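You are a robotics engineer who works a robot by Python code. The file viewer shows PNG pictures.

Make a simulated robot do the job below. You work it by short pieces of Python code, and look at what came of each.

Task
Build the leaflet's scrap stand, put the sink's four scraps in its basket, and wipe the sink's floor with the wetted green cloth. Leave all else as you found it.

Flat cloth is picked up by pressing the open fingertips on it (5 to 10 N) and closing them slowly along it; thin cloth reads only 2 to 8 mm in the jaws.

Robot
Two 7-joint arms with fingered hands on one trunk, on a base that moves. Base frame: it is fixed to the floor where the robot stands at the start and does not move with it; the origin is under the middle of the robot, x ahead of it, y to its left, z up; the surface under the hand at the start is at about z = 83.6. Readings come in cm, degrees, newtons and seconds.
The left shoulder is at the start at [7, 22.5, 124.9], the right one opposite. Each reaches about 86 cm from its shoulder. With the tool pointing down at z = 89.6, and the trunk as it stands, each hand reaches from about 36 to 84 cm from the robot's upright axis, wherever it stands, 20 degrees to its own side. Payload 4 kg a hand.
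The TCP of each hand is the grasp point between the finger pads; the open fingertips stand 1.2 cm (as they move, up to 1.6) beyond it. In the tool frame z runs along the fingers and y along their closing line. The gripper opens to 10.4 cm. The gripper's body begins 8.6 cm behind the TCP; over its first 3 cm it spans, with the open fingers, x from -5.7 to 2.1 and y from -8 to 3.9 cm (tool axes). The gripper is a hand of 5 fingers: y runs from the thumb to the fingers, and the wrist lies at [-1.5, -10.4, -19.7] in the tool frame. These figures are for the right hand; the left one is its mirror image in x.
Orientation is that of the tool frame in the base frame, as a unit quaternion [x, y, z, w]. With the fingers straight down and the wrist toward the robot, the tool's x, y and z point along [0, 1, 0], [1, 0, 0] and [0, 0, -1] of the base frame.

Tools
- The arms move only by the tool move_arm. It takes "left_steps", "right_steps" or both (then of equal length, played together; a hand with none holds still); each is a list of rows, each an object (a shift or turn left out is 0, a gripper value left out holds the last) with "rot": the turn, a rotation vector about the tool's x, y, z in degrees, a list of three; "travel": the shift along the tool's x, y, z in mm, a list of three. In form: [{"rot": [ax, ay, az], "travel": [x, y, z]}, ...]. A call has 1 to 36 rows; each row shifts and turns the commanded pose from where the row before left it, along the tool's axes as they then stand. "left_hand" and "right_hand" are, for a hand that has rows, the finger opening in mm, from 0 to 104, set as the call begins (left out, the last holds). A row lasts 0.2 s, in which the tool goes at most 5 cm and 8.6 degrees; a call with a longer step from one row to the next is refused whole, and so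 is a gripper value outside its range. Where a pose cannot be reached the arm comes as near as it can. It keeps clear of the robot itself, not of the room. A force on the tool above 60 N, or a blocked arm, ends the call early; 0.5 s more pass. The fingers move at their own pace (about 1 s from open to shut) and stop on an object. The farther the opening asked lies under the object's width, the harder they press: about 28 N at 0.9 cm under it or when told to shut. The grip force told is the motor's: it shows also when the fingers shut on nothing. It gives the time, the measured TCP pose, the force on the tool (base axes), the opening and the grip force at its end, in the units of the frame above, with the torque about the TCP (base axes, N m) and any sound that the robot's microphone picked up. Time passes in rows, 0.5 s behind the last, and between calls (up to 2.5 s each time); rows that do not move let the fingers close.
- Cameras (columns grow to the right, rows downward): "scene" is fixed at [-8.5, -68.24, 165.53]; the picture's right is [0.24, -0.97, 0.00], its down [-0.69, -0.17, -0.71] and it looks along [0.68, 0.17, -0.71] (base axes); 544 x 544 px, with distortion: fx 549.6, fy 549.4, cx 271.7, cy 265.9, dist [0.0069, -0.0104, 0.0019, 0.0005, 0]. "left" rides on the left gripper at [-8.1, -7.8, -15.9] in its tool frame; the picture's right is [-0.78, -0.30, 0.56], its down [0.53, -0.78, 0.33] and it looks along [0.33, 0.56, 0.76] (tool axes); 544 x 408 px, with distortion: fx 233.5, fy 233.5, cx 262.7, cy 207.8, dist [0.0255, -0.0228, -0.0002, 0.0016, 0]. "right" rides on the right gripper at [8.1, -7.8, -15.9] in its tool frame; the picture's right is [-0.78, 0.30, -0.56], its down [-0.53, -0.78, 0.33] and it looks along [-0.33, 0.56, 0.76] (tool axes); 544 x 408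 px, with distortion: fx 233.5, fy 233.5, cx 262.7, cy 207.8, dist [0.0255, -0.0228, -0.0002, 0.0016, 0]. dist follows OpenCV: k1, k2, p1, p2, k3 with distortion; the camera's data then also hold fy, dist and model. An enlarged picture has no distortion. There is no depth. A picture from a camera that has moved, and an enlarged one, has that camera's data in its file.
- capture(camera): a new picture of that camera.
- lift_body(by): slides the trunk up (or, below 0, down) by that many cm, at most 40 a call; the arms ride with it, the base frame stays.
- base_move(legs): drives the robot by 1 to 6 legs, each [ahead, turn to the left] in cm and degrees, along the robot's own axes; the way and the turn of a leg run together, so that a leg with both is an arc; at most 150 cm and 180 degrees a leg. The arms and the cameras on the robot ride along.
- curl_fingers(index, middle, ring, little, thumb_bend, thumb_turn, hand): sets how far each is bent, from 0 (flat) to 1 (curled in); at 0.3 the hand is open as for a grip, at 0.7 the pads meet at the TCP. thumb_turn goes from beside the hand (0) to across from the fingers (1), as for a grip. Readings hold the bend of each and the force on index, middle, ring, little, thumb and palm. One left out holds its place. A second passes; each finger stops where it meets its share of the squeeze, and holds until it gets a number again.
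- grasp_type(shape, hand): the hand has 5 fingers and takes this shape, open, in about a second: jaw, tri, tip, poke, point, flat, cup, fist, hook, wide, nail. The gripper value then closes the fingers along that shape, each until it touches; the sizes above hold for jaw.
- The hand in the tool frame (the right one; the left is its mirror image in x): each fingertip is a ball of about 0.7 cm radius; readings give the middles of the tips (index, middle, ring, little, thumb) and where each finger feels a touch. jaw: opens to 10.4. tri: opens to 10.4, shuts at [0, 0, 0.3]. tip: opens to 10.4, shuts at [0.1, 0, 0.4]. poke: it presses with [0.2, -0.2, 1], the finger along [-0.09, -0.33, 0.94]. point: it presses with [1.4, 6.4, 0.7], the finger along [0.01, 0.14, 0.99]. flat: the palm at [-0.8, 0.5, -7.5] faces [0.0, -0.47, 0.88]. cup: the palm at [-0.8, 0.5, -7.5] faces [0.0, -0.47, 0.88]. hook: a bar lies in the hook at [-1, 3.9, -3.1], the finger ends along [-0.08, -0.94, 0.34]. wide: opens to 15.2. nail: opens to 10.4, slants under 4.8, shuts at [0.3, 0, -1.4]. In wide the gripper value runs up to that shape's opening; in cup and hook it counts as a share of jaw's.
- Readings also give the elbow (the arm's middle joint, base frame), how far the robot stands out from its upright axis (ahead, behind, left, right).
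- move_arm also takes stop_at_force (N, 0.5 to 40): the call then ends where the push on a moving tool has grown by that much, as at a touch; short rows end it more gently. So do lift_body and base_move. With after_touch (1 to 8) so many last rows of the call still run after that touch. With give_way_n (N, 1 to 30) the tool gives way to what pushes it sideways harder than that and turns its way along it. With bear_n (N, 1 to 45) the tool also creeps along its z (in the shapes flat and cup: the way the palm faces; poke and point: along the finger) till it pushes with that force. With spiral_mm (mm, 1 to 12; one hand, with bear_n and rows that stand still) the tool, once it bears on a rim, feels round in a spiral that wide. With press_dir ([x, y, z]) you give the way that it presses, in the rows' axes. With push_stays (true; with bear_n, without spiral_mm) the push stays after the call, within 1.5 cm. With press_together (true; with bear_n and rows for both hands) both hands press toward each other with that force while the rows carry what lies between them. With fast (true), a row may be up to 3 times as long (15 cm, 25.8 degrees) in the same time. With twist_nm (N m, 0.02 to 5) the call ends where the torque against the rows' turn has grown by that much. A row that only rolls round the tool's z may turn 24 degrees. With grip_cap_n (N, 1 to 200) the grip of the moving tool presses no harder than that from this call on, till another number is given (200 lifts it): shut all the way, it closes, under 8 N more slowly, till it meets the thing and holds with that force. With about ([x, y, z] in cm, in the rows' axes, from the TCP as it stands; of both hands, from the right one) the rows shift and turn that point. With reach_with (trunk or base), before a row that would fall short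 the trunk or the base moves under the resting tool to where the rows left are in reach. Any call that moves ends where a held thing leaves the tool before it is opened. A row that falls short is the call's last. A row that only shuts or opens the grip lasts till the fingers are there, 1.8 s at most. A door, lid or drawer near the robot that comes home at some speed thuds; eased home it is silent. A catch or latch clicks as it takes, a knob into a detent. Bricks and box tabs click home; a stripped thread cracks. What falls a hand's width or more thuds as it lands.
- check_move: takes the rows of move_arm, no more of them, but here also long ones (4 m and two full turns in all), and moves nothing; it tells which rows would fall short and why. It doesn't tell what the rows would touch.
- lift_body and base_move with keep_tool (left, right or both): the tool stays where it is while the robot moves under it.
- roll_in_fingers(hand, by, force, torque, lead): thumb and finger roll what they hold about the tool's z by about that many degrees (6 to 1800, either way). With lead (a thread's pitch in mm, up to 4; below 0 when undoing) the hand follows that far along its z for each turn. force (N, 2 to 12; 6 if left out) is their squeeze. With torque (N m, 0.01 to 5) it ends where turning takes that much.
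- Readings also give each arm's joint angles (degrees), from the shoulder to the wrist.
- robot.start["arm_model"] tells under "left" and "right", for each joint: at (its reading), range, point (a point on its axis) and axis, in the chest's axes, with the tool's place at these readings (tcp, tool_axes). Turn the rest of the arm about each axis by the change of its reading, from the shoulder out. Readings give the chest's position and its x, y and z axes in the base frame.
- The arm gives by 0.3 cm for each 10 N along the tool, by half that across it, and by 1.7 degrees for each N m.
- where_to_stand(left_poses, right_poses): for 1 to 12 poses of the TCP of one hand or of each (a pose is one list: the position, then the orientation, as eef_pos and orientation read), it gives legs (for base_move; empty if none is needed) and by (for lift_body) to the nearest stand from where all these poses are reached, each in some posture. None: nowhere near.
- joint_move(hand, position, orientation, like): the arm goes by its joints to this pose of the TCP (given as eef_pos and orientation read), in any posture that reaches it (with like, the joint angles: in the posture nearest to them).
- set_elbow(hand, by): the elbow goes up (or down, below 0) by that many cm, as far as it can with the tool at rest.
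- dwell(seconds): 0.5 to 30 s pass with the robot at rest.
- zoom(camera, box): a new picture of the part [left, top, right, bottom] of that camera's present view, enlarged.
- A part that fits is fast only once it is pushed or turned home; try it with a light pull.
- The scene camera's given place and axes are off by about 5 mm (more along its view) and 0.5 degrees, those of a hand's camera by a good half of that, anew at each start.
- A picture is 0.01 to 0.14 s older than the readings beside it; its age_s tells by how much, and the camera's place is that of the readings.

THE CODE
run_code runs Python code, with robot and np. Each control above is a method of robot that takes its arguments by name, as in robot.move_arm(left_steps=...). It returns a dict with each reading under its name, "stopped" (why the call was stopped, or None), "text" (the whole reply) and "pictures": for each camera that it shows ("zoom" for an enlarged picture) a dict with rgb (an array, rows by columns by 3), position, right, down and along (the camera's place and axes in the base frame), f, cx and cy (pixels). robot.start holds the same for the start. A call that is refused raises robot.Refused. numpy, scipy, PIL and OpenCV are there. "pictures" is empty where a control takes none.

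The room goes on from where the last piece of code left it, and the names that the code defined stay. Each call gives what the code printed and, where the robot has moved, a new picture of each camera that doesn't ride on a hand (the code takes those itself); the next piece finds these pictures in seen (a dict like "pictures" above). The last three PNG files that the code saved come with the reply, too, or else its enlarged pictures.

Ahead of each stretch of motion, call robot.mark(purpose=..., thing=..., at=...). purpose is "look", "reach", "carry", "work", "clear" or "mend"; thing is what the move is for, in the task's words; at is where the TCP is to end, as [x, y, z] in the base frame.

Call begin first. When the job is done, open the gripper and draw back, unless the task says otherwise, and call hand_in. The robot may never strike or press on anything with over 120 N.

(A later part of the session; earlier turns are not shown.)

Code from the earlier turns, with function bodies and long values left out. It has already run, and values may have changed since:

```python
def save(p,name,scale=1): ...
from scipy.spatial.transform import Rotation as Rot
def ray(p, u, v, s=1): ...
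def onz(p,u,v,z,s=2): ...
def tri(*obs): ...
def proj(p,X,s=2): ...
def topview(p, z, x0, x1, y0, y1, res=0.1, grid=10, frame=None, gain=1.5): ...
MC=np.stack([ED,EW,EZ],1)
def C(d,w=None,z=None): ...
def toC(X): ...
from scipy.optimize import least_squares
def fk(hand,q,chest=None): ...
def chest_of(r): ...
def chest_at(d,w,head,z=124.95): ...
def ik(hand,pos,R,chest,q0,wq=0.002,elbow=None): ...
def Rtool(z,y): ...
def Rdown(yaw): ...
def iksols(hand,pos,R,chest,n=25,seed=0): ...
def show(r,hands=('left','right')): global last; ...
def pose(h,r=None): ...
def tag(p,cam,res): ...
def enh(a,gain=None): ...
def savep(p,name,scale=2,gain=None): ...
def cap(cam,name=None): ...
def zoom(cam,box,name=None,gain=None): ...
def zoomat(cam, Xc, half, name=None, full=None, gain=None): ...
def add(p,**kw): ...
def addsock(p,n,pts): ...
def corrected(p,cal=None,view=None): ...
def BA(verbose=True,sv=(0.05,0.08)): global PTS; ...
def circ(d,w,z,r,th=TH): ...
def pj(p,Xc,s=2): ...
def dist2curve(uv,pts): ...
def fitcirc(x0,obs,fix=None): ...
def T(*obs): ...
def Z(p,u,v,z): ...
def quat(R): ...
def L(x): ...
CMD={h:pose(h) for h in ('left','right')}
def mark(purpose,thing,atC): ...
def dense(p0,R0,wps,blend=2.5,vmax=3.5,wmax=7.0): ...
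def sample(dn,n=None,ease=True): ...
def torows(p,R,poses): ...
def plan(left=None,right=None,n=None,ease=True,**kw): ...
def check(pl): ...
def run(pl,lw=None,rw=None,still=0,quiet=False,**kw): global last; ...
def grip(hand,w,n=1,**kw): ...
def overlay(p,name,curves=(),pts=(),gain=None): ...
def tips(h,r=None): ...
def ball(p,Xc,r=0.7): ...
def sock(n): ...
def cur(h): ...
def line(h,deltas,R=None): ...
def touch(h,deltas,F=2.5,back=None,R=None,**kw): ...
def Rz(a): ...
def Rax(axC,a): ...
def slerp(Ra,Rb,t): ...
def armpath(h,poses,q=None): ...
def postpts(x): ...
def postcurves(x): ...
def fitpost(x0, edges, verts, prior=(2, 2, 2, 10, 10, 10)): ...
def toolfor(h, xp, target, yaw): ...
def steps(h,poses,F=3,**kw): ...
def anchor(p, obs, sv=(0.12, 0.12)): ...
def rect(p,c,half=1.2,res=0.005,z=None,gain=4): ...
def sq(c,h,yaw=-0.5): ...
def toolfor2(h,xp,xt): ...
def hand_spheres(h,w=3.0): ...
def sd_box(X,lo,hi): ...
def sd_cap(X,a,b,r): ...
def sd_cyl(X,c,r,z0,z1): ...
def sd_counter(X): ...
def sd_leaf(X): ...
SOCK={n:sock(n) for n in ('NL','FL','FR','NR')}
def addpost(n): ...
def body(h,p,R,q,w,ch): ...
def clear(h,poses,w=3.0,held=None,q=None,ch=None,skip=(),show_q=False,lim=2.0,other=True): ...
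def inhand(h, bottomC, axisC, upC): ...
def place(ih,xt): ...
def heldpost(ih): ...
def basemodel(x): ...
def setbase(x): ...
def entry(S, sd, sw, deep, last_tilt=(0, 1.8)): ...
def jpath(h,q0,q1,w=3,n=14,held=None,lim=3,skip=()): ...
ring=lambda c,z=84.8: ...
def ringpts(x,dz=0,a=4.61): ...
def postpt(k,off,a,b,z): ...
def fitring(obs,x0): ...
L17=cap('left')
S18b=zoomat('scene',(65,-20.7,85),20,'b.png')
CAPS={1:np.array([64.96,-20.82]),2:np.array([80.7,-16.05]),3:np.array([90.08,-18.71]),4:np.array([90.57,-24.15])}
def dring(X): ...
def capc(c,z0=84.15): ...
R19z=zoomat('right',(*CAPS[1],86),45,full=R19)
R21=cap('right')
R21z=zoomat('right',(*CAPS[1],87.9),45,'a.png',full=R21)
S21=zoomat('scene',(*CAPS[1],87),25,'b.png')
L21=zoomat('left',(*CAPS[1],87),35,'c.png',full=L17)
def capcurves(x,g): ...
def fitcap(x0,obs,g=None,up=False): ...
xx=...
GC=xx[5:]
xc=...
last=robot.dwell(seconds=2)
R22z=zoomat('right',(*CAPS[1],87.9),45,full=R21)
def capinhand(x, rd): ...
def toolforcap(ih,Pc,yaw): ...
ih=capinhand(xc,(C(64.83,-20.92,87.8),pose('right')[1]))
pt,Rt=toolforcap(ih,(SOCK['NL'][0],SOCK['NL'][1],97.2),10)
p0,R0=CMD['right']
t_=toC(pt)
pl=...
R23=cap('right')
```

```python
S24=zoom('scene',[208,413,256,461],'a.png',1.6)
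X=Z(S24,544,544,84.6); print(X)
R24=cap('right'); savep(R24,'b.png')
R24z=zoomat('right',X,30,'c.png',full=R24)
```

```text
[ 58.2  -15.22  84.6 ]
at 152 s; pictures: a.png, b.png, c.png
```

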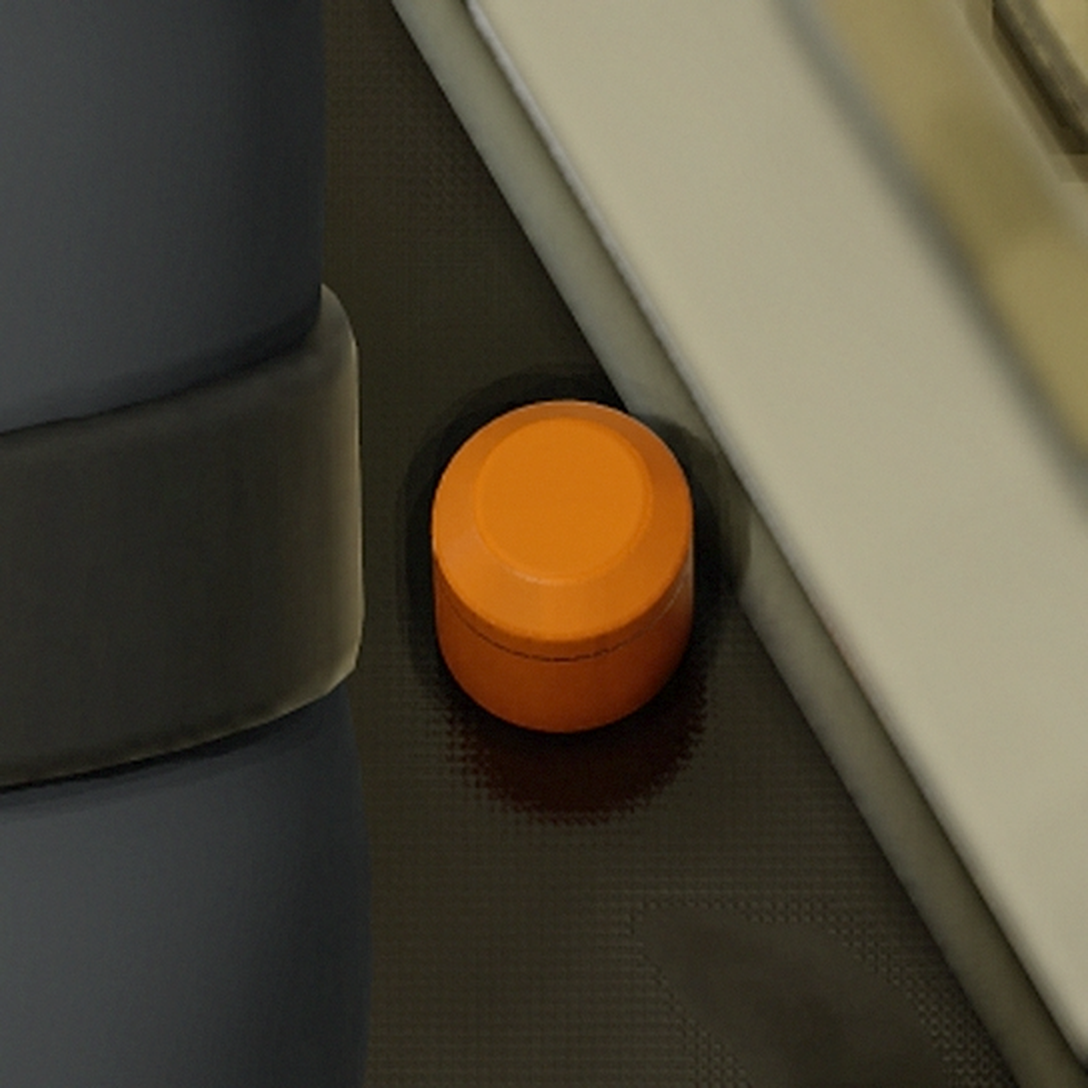

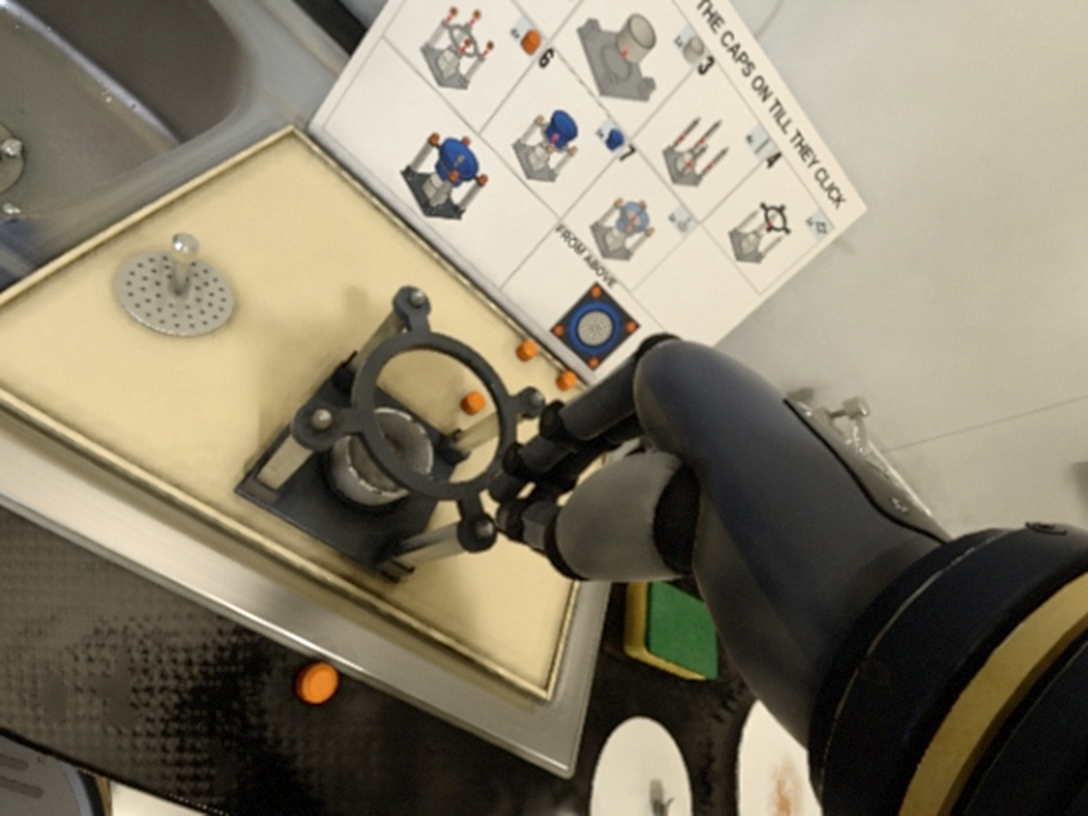

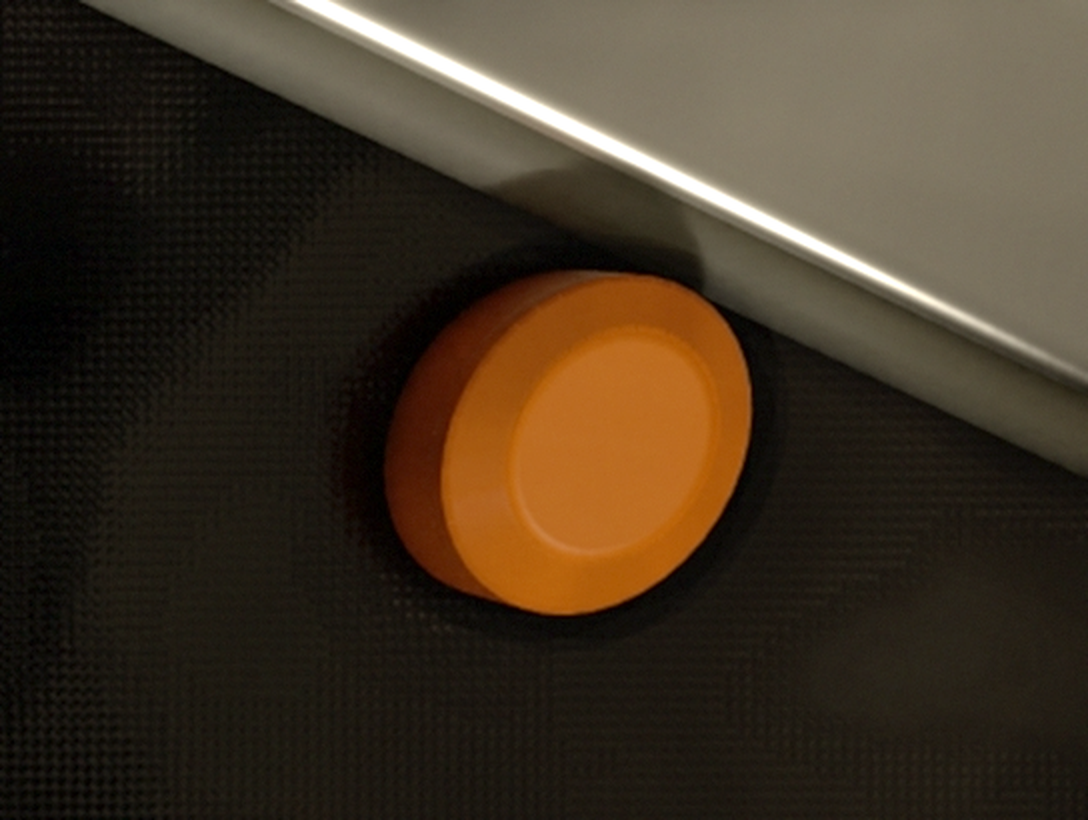

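```python
GC=np.array([1.0,1.3,1.6])
xc=fitcap([58.2,-15.2,83.6,0,0],[(S24,'t',[(475,497),(500,440),(563,418),(625,440),(651,497),(625,557),(560,582),(500,557)]),(S24,'b',[(445,660),(490,712),(563,732),(635,710),(682,655)]),(S24,'s',[(470,622),(510,650),(563,660),(620,645),(660,615)]),
 (R24z,'t',[(510,475),(545,375),(635,330),(700,360),(716,415),(670,515),(585,557),(530,530)]),(R24z,'b',[(385,470),(410,375),(420,565)]),(R24z,'e',[(441,480),(500,340),(620,276),(720,305),(752,400),(690,545),(565,615),(480,585)])],g=GC,up=True)
print('steel foot',Z(S24,395,0,xc[2]),Z(S24,880,840,xc[2]),Z(R24z,85,0,xc[2]),Z(R24z,1085,475,xc[2]))
for z in (83.8,83.9,84.0): print(z,Z(S24,475,0,z),Z(S24,1080,1030,z),Z(R24z,305,0,z),Z(R24z,1000,340,z))
ch=chest_of(last); q0=np.array(last['right_joint angles'])
for yaw in (0,20,40,60,75,90):
    q=q0.copy()
    for t in np.linspace(0,1,10)[1:]:
        q,ep,er=ik('right',CMD['right'][0]*(1-t)+C(xc[0],xc[1],85)*t,Rdown(yaw*t),ch,q,wq=0.01)
    print(yaw,q.round(0),round(ep,1),round(er,1),toC(fk('right',q,ch)[2][3]))
```

```text
[ 58.22 -15.36  83.84   0.01   0.01] maxres 14.3
steel foot [ 59.41 -10.51  83.84] [ 59.33 -17.99  83.84] [ 59.26 -11.53  83.84] [ 59.17 -18.88  83.84]
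83.8 [ 59.92 -10.78  83.8 ] [ 59.86 -19.88  83.8 ] [ 59.75 -12.7   83.8 ] [ 59.67 -17.93  83.8 ]
83.9 [ 59.9  -10.84  83.9 ] [ 59.84 -19.92  83.9 ] [ 59.74 -12.68  83.9 ] [ 59.66 -17.89  83.9 ]
84.0 [ 59.88 -10.89  84.  ] [ 59.81 -19.96  84.  ] [ 59.73 -12.66  84.  ] [ 59.65 -17.85  84.  ]
0 [-17.  40. -25. 135.  -2. -75.  52.] 0.0 0.0 [ 27.28 -40.02 101.91]
20 [-19.  48. -20. 134.  13. -61.  34.] 0.0 0.0 [ 27.87 -43.18 104.88]
40 [-17.  55. -20. 130.  33. -51.  12.] 0.0 0.0 [ 29.98 -45.71 107.85]
60 [-11.  59. -22. 125.  56. -48. -17.] 0.0 0.0 [ 32.41 -46.7  109.4 ]
75 [ -6.  58. -22. 121.  70. -54. -39.] 0.0 0.0 [ 33.76 -46.12 108.69]
90 [ -0.  55. -23. 116.  79. -65. -57.] 0.0 0.0 [ 35.37 -44.93 107.35]
at 152 s; pictures: none, as the robot has not moved
```

```python
CAPS[1]=np.array([58.2,-15.33])
R1_=Rax((0,1,0),-3)@Rdown(88)
print(toC(R1_[:,2]))
y1=toC(R1_[:,1]); G1=np.r_[CAPS[1],0]-0.12*y1
p0,R0=CMD['right']
pl=plan(right=[((61,-15.2,101),slerp(R0,R1_,0.25)),((57.5,-15.4,98),slerp(R0,R1_,0.65)),((56.8,-15.5,92),R1_),((G1[0]-0.2,G1[1],86.9),R1_)],n=14)
clear('right',pl['right']+[(C(G1[0],G1[1],84.9),R1_)],w=2.8,show_q=3,lim=2.5)
check(pl)
```

```text
[ 0.05 -0.   -1.  ]
0 [ 65.  -15.1 100.6] [  12.   40.  -19.  143.   20. -101.   41.] 0.0 0.0 elb [ 40. -39. 102.]
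3 [ 60.6 -15.2 100.6] [  3.  50.  -8. 144.  44. -85.  23.] 1.2 3.1 elb [ 36. -44. 106.]
6 [ 58.2 -15.4  98.6] [-12.  58.   1. 144.  58. -70.  -1.] 0.1 0.4 elb [ 32. -47. 109.]
9 [ 57.1 -15.5  94.6] [-11.  60.  -5. 135.  73. -65. -31.] 0.0 0.0 elb [ 33. -47. 110.]
12 [ 57.8 -15.5  87.9] [ -6.  55. -15. 123.  76. -66. -53.] 0.0 0.0 elb [ 34. -45. 108.]
14 [ 58.2 -15.4  84.9] [ -6.  52. -18. 118.  74. -64. -57.] 0.0 0.0 elb [ 33. -44. 106.]
clearances<2.5: {('ring', 'tip'): (2.4, 0), ('postNR', 'palm'): (1.9, 14), ('ring', 'palm'): (1.8, 13), ('counter', 'tip'): (-0.3, 14), ('postNR', 'little'): (2.2, 14), ('counter', 'fing'): (1.2, 14), ('counter', 'thumb'): (1.4, 14)}
right hand would fall short: row 2, 3, 4 (row 2: joint 4 at its end (1 is at the shoulder); short by 1.2 cm and 5.0 degrees; another posture of the arm reaches the last pose; with reach_with the robot looks for a place from which the rows are in reach)
right fingertips at the last pose, as now bent (base frame): [[30.0, -50.8, 86.6], [31.2, -52.2, 86.7], [31.2, -53.9, 92.8], [31.9, -54.8, 93.5], [30.0, -52.1, 86.7]]
at 152 s; pictures: scene
```

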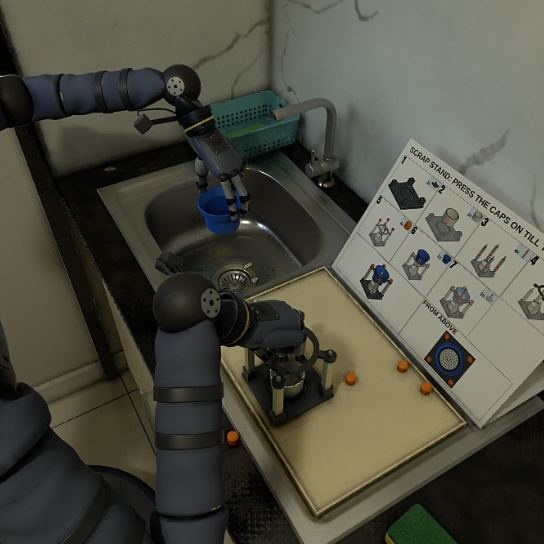

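```python
pl=plan(right=[((64.3,-15.2,100.4),slerp(R0,R1_,0.3)),((61,-15.3,99.3),slerp(R0,R1_,0.62)),((57.8,-15.4,95.5),slerp(R0,R1_,0.92)),((57.2,-15.5,91),R1_),((G1[0]-0.2,G1[1],86.9),R1_)],n=16)
clear('right',pl['right']+[(C(G1[0],G1[1],84.9),R1_)],w=2.8,show_q=3,lim=2.5)
rr=robot.check_move(right_steps=torows(*CMD['right'],pl['right'])); print(rr['text'])
if 'every row is in reach' in rr['text']:
    mark('mend','cap',(G1[0],G1[1],84.9))
    r=run(pl,rw=28)
    print(tips('right'))
    R25=cap('right')
    R25z=zoomat('right',(*CAPS[1],85.5),45,full=R25)
    overlay(R25z,'a.png',list(capcurves([*CAPS[1],83.7,0,0],GC).values()),tips('right'))
```

```text
0 [ 65.4 -15.1 100.5] [  12.   40.  -19.  142.   20. -101.   41.] 0.0 0.0 elb [ 40. -38. 102.]
3 [ 64.5 -15.2 100.4] [  7.  48. -12. 142.  37. -87.  26.] 0.0 0.0 elb [ 38. -42. 105.]
6 [ 62.3 -15.3  99.7] [  1.  55.  -6. 140.  54. -75.   6.] 0.0 0.0 elb [ 36. -45. 108.]
9 [ 59.8 -15.3  97.9] [ -4.  59.  -4. 137.  69. -69. -17.] 0.0 0.0 elb [ 35. -47. 110.]
12 [ 57.5 -15.4  93.5] [ -6.  59.  -9. 130.  78. -68. -42.] 0.0 0.0 elb [ 34. -47. 110.]
15 [ 58.  -15.4  86.9] [ -6.  54. -16. 121.  75. -65. -54.] 0.0 0.0 elb [ 34. -45. 107.]
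16 [ 58.2 -15.4  84.9] [ -6.  52. -18. 118.  74. -64. -57.] 0.0 0.0 elb [ 33. -44. 106.]
clearances<2.5: {('ring', 'tip'): (1.8, 5), ('ring', 'little'): (2.5, 12), ('ring', 'palm'): (1.8, 15), ('counter', 'tip'): (-0.3, 16), ('postNR', 'palm'): (1.9, 16), ('postNR', 'little'): (2.2, 16), ('counter', 'fing'): (1.2, 16), ('counter', 'thumb'): (1.4, 16)}
every row is in reach
right fingertips at the last pose, as now bent (base frame): [[30.0, -50.8, 86.6], [31.2, -52.2, 86.7], [31.2, -53.9, 92.8], [31.9, -54.8, 93.5], [30.0, -52.1, 86.8]]
t 156.1 stopped None base [16.76, -13.59, -38.7] chest [17.04, -12.89, 127.07]
right C [ 58.04 -15.25  86.99] y [0.04 1.   0.  ] z [ 0.05  0.   -1.  ] F [ 0.99 -0.85  0.4 ] T [-0.02  0.02 -0.02] w 2.62 g 0.1 ff [0.0, 0.0, 0.0, 0.0, 0.0, 0.0]
   q [-5.0, 56.1, -18.1, 121.5, 76.3, -63.1, -53.1] elbow [ 34.17 -45.47 108.32]
   >> left_touch: [[-0.79, 4.35, -0.25], [0.88, 4.43, 0.3], -, -, [0.11, -4.71, -0.18]]
   >> right joints allow a turn about the tool's z of: [120.0, -210.0]
   err [0.04 0.2  0.09] [ 0.16  0.11 -0.28] rows 16
[[ 57.32 -13.06  86.55]
 [ 59.08 -13.18  86.68]
 [ 60.23 -16.12  92.55]
 [ 61.32 -16.25  93.34]
 [ 57.98 -17.46  86.71]]
at 156 s; pictures: scene, a.png
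```

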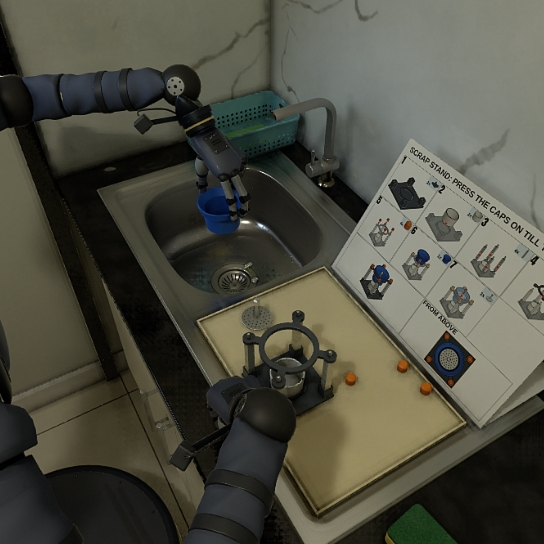

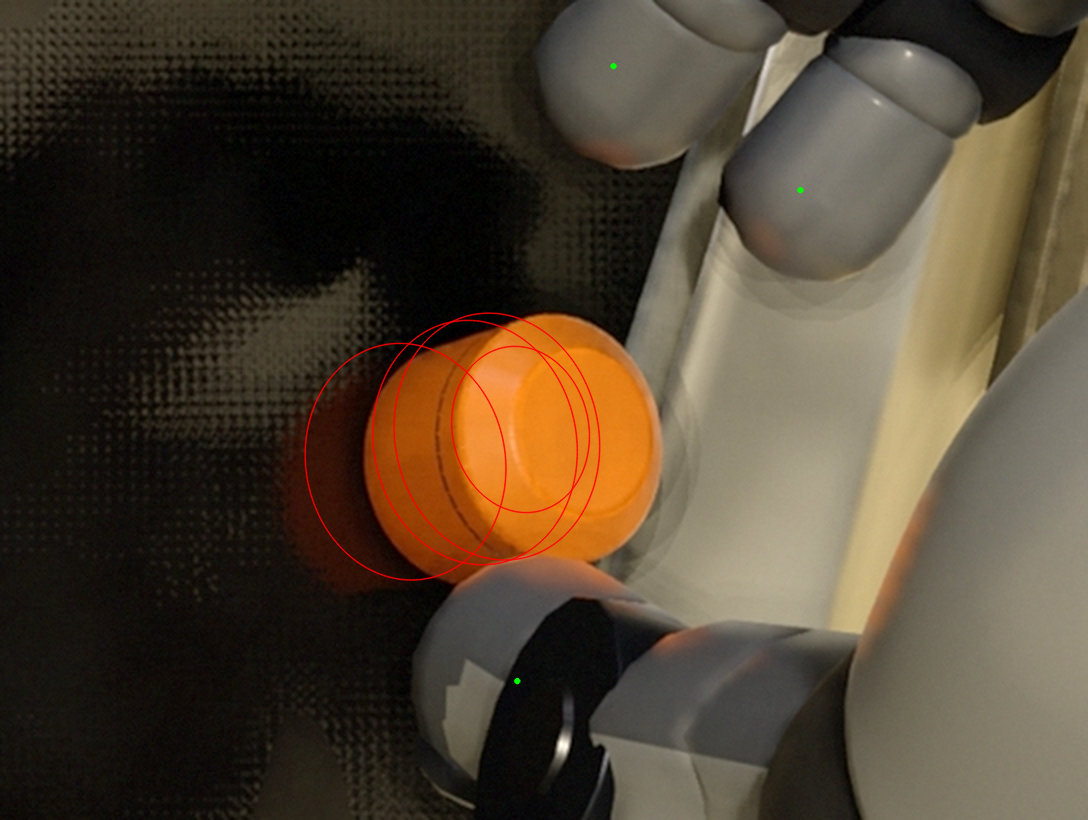

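```python
o25=[(R25z,'b',[(400,365),(370,415),(365,460),(378,515),(410,558),(450,582)]),(R25z,'s',[(447,375),(437,430),(445,485),(470,530),(495,555)]),(R25z,'t',[(513,425),(530,370),(575,347),(625,370),(653,435),(640,490),(595,516),(540,490)]),(R25z,'e',[(550,313),(620,345),(660,430),(655,500),(610,552),(456,440)])]
xc=fitcap([58.5,-15.3,83.7,0,0],o25,g=GC,up=True)
xc2=fitcap([58.5,-15.3,83.7,0,0],o25+[(S24,'t',[(475,497),(500,440),(563,418),(625,440),(651,497),(625,557),(560,582),(500,557)]),(S24,'b',[(445,660),(490,712),(563,732),(635,710),(682,655)])],g=GC,up=True)
print('steel foot',Z(R25z,680,170,xc[2]),Z(R25z,630,335,xc[2]))
L25=cap('left'); savep(L25,'b.png')
L25z=zoomat('left',(*CAPS[1],85.5),35,full=L25)
overlay(L25z,'a.png',list(capcurves(xc,GC).values()),tips('right'))
```

```text
[ 58.43 -15.32  84.2    0.    -0.  ] maxres 2.5
[ 58.17 -15.61  84.65   0.02   0.02] maxres 25.7
steel foot [ 59.47 -12.17  84.2 ] [ 59.48 -13.71  84.2 ]
at 156 s; pictures: b.png, a.png
```

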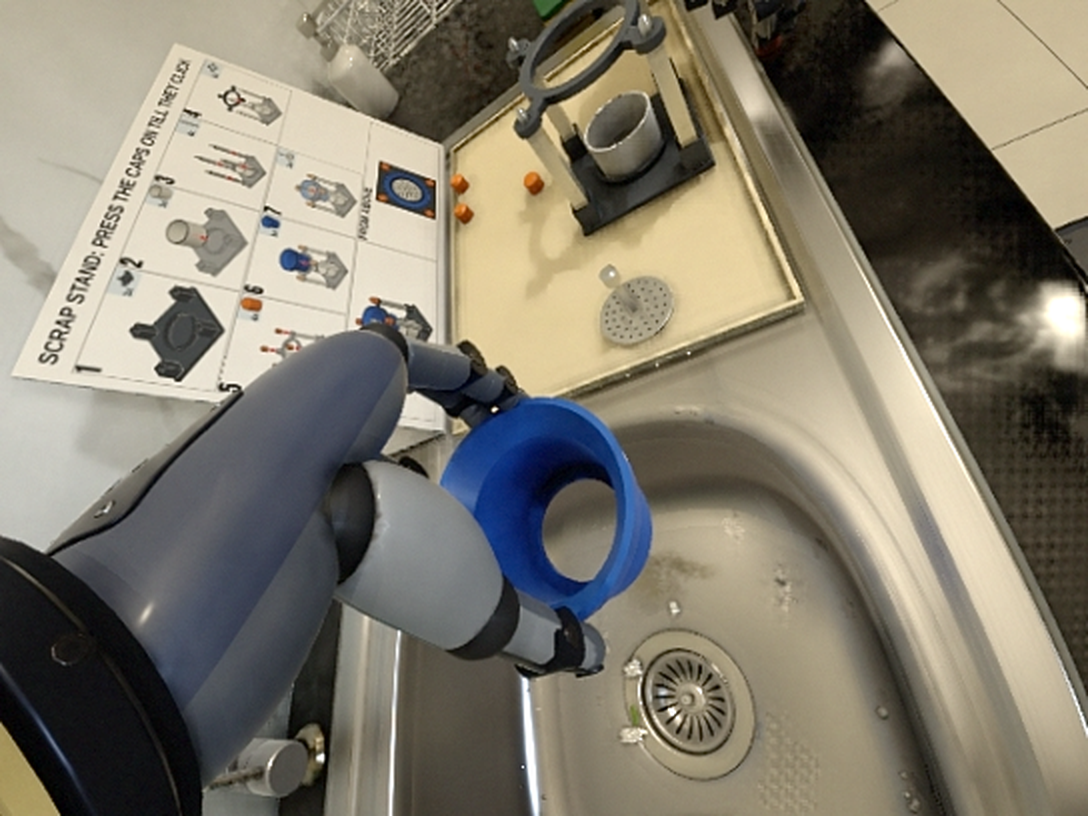

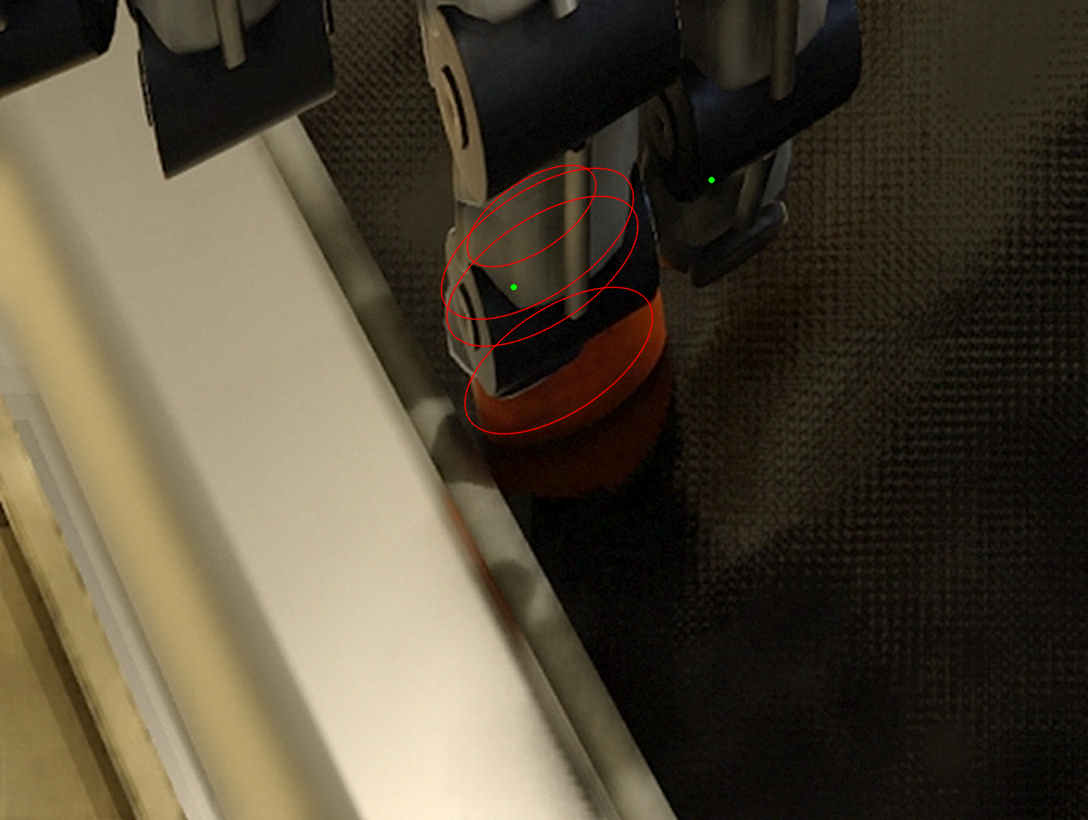

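```python
r=touch('right',[(0.27,-0.12,-0.6),(0.05,-0.02,-0.6),(0,0,-0.3),(0,0,-0.25),(0,0,-0.25),(0,0,-0.2),(0,0,0.08)][:-1],F=2.0,back=(0,0,0.08))
print(tips('right'))
R26=cap('right')
R26z=zoomat('right',(*CAPS[1],85.5),45,full=R26)
overlay(R26z,'a.png',list(capcurves([58.45,-15.3,84.1,0,0],GC).values()),tips('right'))
L26z=zoomat('left',(*CAPS[1],85.5),35,'b.png',full=L25)
```

```text
t 158.3 stopped None base [16.76, -13.59, -38.7] chest [17.05, -12.91, 127.07]
right C [ 58.3  -15.42  85.33] y [0.04 1.   0.01] z [ 0.05  0.   -1.  ] F [ 0.49 -0.64  0.1 ] T [ 0.03 -0.04  0.04] w 2.68 g 0.1 ff [0.1, 0.6, 0.0, 0.0, 0.0, 0.0]
   q [-5.0, 54.8, -19.5, 118.9, 75.5, -62.0, -55.3] elbow [ 34.12 -45.12 107.18]
   >> left_touch: [[-0.76, 4.44, -0.3], [0.86, 4.4, 0.3], -, -, [0.17, -4.66, -0.19]]
   >> right_touch: [-, [-1.23, 1.82, 1.14], -, -, -]
   >> right joints allow a turn about the tool's z of: [110.0, -210.0]
   >> a touch in row 6; it went on from row 7
   cmd [ 58.32 -15.59  85.33]
[[ 57.58 -13.24  84.89]
 [ 59.34 -13.36  85.02]
 [ 60.48 -16.3   90.89]
 [ 61.57 -16.43  91.69]
 [ 58.25 -17.64  85.05]]
at 158 s; pictures: scene, a.png, b.png
```

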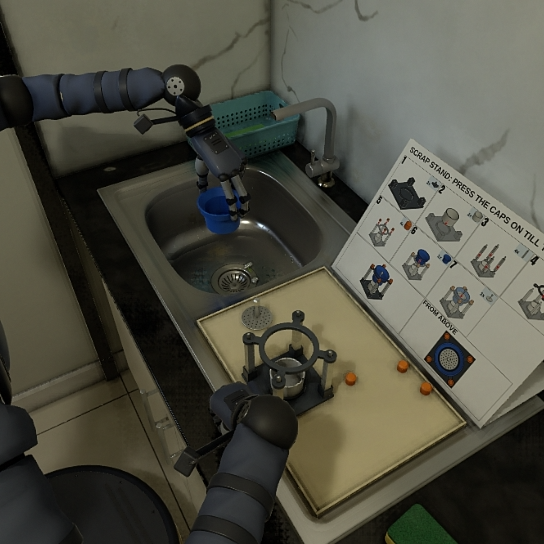

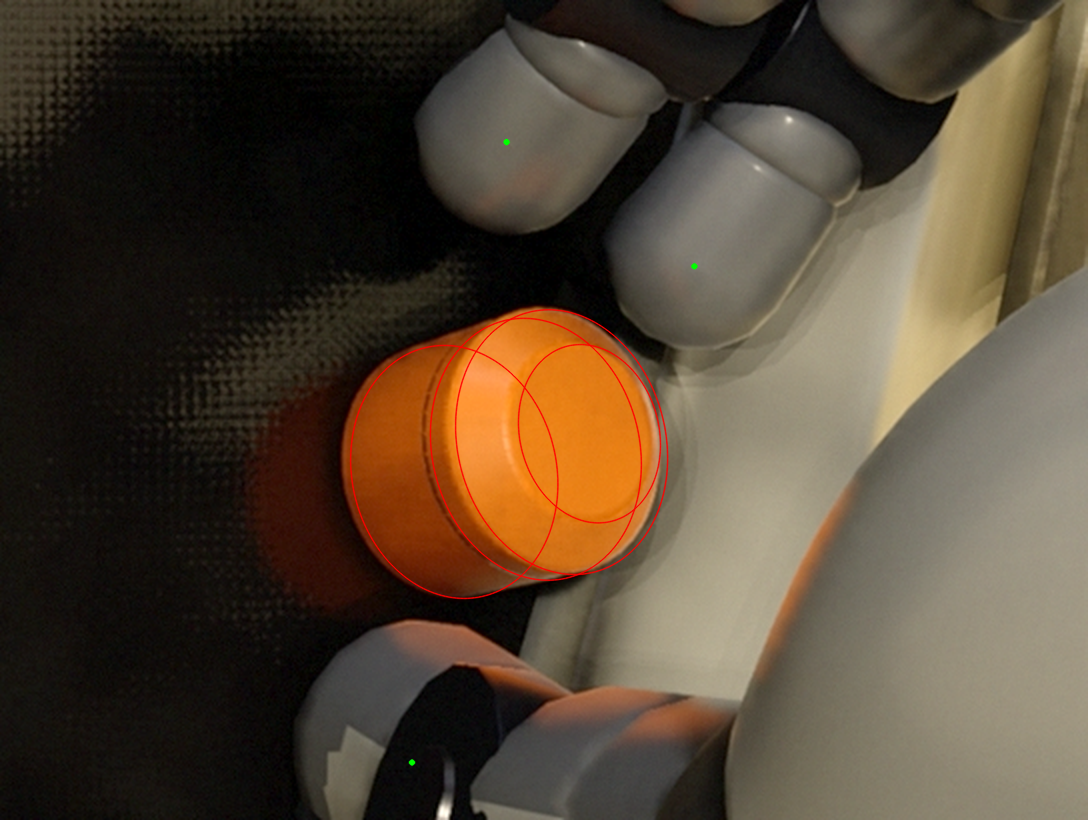

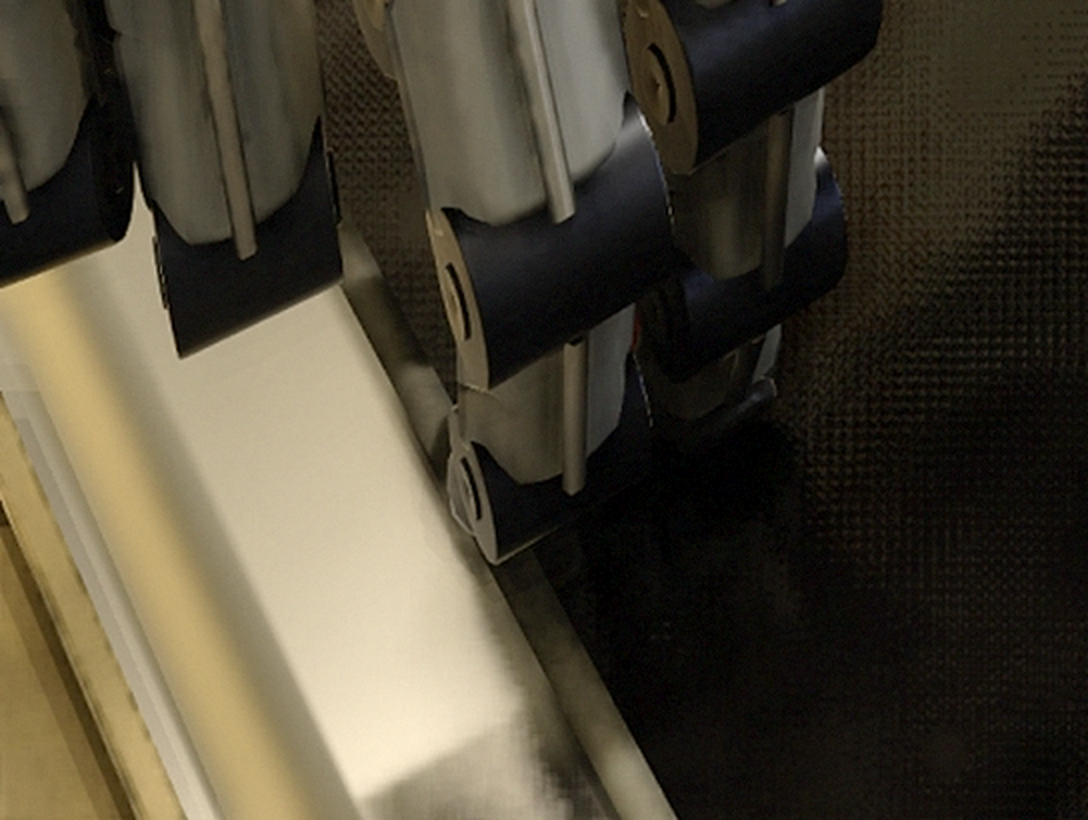

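```python
r=grip('right',0,n=4,grip_cap_n=8)
print(tips('right'))
R27=cap('right')
R27z=zoomat('right',(*CAPS[1],85.5),45,full=R27)
overlay(R27z,'a.png',list(capcurves([58.4,-15.3,84.05,0,0],GC).values()),tips('right'))
mark('carry','cap',(SOCK['NL'][0],SOCK['NL'][1],96.8))
r=run(line('right',[(0,0,0.3),(-0.1,0,0.6),(-0.2,0,1.0)]))
print(tips('right'))
R28=cap('right'); rd28=pose('right')
R28z=zoomat('right',toC(rd28[0])+np.array([0,0,0.1]),45,'b.png',full=R28)
```

```text
t 160.4 stopped None base [16.76, -13.59, -38.7] chest [17.05, -12.9, 127.07]
right C [ 58.29 -15.39  85.36] y [0.04 1.   0.  ] z [ 0.05  0.   -1.  ] F [-0.07  0.49 -0.7 ] T [ 0.01  0.   -0.04] w 1.07 g 8.0 ff [3.5, 3.2, 0.1, 0.1, 6.9, 0.1]
   q [-4.9, 54.8, -19.5, 119.0, 75.5, -62.1, -55.2] elbow [ 34.15 -44.94 107.22]
   >> left_touch: [[-0.78, 4.46, -0.32], [0.75, 4.46, 0.32], -, -, [0.06, -4.64, -0.23]]
   >> right_touch: [[0.53, 0.85, 0.32], [-0.54, 0.85, 0.4], -, -, [0.03, -0.65, 0.23]]
   >> right joints allow a turn about the tool's z of: [110.0, -210.0]
   err [-0.02  0.2   0.03] [ 0.16  0.11 -0.28] rows 4
[[ 57.43 -14.2   84.98]
 [ 59.29 -14.22  84.93]
 [ 60.46 -16.09  91.82]
 [ 61.51 -16.23  92.4 ]
 [ 58.26 -16.62  85.09]]
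t 161.4 stopped None base [16.76, -13.59, -38.7] chest [17.04, -12.9, 127.07]
right C [ 58.   -15.45  87.24] y [0.04 1.   0.  ] z [ 0.05  0.   -1.  ] F [-0.21  0.21 -0.4 ] T [ 0.06 -0.01 -0.01] w 1.06 g 8.2 ff [3.5, 3.3, 0.0, 0.0, 6.9, 0.0]
   q [-5.0, 56.7, -17.9, 121.9, 76.7, -63.0, -52.9] elbow [ 34.51 -45.73 108.52]
   >> left_touch: [[-0.76, 4.46, -0.22], [0.83, 4.36, 0.38], -, -, [0.04, -4.68, -0.15]]
   >> right_touch: [[0.51, 0.8, 0.29], [-0.58, 0.89, 0.33], -, -, [-0.01, -0.74, 0.25]]
   >> right joints allow a turn about the tool's z of: [120.0, -210.0]
   err [-0.01  0.14  0.01] [ 0.16  0.11 -0.28] rows 3
[[ 57.14 -14.26  86.86]
 [ 59.   -14.29  86.81]
 [ 60.21 -16.07  93.96]
 [ 61.27 -16.11  94.57]
 [ 57.97 -16.69  86.97]]
at 161 s; pictures: scene, a.png, b.png
```

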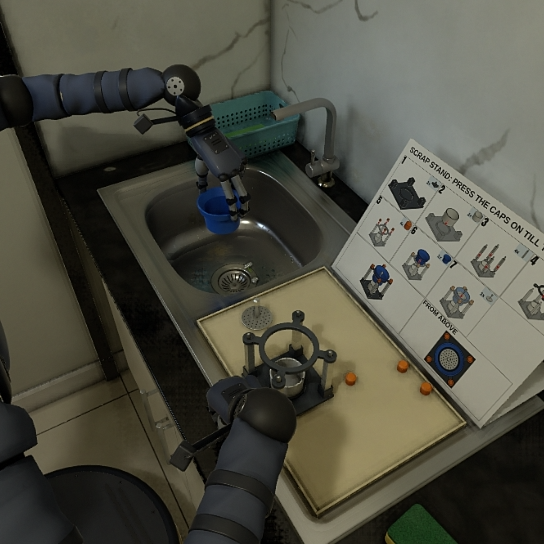

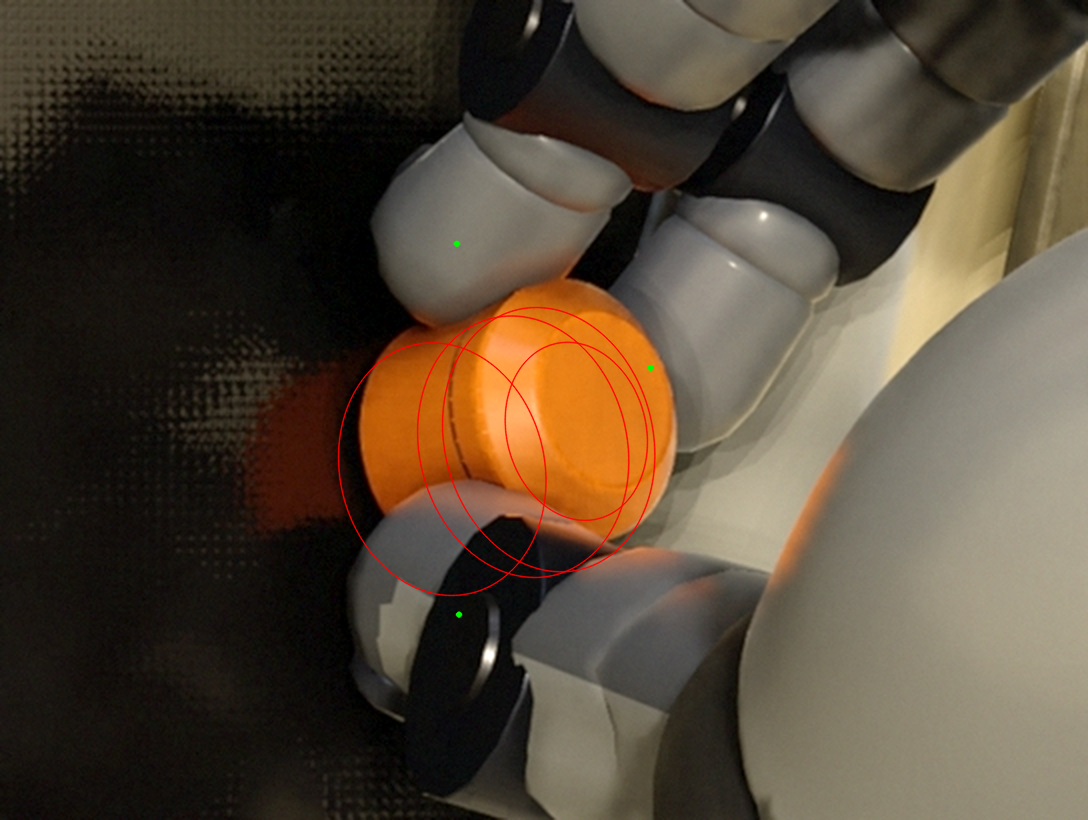

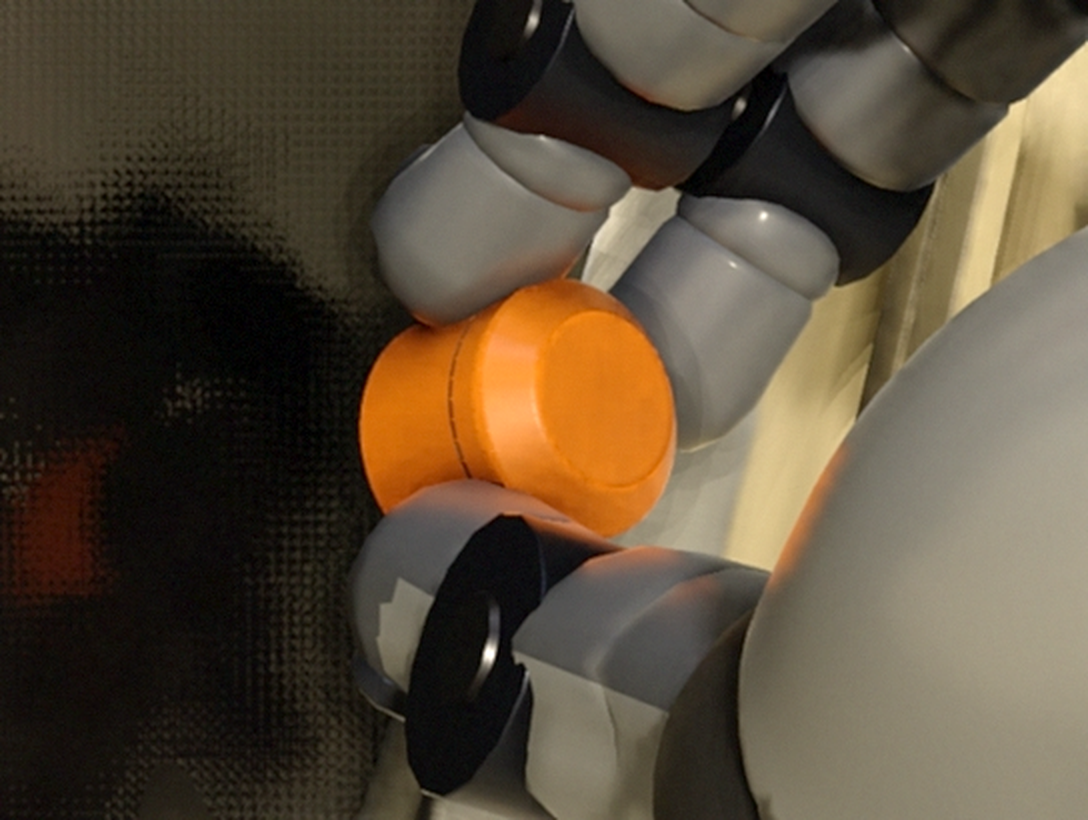

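```python
t0=toC(rd28[0])
xc=fitcap([t0[0]+0.1,t0[1]+0.2,t0[2]-1.25,0,0],[(R28z,'b',[(395,338),(368,375),(360,425),(368,475),(384,512)]),(R28z,'s',[(465,328),(452,365),(450,410),(457,450),(468,476)]),(R28z,'t',[(533,395),(548,338),(595,310),(640,330),(665,375),(668,440),(650,475),(615,488),(560,455)]),(R28z,'e',[(560,279),(605,291),(676,430),(660,497),(615,537),(475,385)])],g=GC)
ih=capinhand(xc,rd28); print(ih)
pt,Rt=toolforcap(ih,(SOCK['NL'][0],SOCK['NL'][1],97.1),62)
print(toC(pt),toC(Rt[:,2]))
p0,R0=CMD['right']; t_=toC(pt)
pl=plan(right=[((57.6,-14.5,92),R0),((58.6,-12,96.5),slerp(R0,Rt,0.2)),((62,-8.8,99.3),slerp(R0,Rt,0.6)),((65.3,-7.2,99.6),slerp(R0,Rt,0.95)),(t_,Rt)],n=12)
clear('right',pl['right'],w=1.2,held=[[0,0,0.5,1.0]],show_q=3,lim=1.8)
rr=robot.check_move(right_steps=torows(*CMD['right'],pl['right'])); print(rr['text'])
if 'every row is in reach' in rr['text']:
    r=run(pl)
    R29=cap('right'); rd29=pose('right')
    R29z=zoomat('right',(*SOCK['NL'][:2],97.5),45,'a.png',full=R29)
    S29=zoomat('scene',(*SOCK['NL'][:2],97),25,'b.png')
    L29=zoomat('left',(*SOCK['NL'][:2],97),35,'c.png',full=L17)
```

```text
[ 58.18 -15.22  86.04  -2.49   2.54] maxres 5.0
(array([-0.11,  0.23,  1.21]), array([-0.09,  0.05, -0.99]))
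[65.86 -7.   98.28] [ 0.11  0.   -0.99]
0 [ 58.  -15.4  87.9] [ -5.  57. -18. 122.  77. -64. -53.] 0.0 0.0 elb [ 34. -46. 109.]
3 [ 58.  -13.6  93.7] [  1.  58. -16. 130.  78. -68. -41.] 0.0 0.0 elb [ 36. -46. 109.]
6 [ 60.5 -10.2  98.1] [ 12.  52. -19. 133.  70. -75. -24.] 0.0 0.0 elb [ 40. -43. 107.]
9 [64.7 -7.5 99.3] [ 19.  44. -23. 131.  58. -79. -10.] 0.0 0.0 elb [ 43. -40. 105.]
11 [65.9 -7.  98.3] [ 19.  42. -25. 129.  54. -78.  -9.] 0.0 0.0 elb [ 43. -39. 104.]
clearances<1.8: {('ring', 'tip'): (0.0, 11), ('ring', 'held'): (-0.4, 11), ('postNL', 'tip'): (0.9, 11), ('postNL', 'held'): (0.1, 11)}
every row is in reach
right fingertips at the last pose, as now bent (base frame): [[42.7, -50.3, 97.9], [43.2, -52.0, 98.1], [41.5, -53.5, 105.1], [41.8, -54.6, 105.7], [40.7, -51.8, 98.0]]
t 164.1 stopped None base [16.76, -13.59, -38.7] chest [17.04, -12.91, 127.05]
right C [65.97 -6.82 98.31] y [0.47 0.88 0.05] z [ 0.1   0.   -0.99] F [ 0.35 -0.21  0.6 ] T [-0.02  0.02 -0.02] w 1.05 g 7.9 ff [3.6, 3.3, 0.0, 0.1, 6.9, 0.0]
   q [19.4, 42.5, -25.0, 129.2, 54.4, -77.4, -7.9] elbow [ 43.27 -39.11 104.  ]
   >> left_touch: [[-0.79, 4.48, -0.31], [0.87, 4.4, 0.36], -, -, [0.1, -4.77, -0.12]]
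   >> right_touch: [[0.58, 0.82, 0.27], [-0.62, 0.92, 0.29], -, -, [0.04, -0.66, 0.08]]
   >> right joints allow a turn about the tool's z of: [100.0, -200.0]
   err [0.12 0.18 0.03] [ 0.26  0.29 -0.13] rows 12
at 164 s; pictures: scene, a.png, b.png, c.png
```

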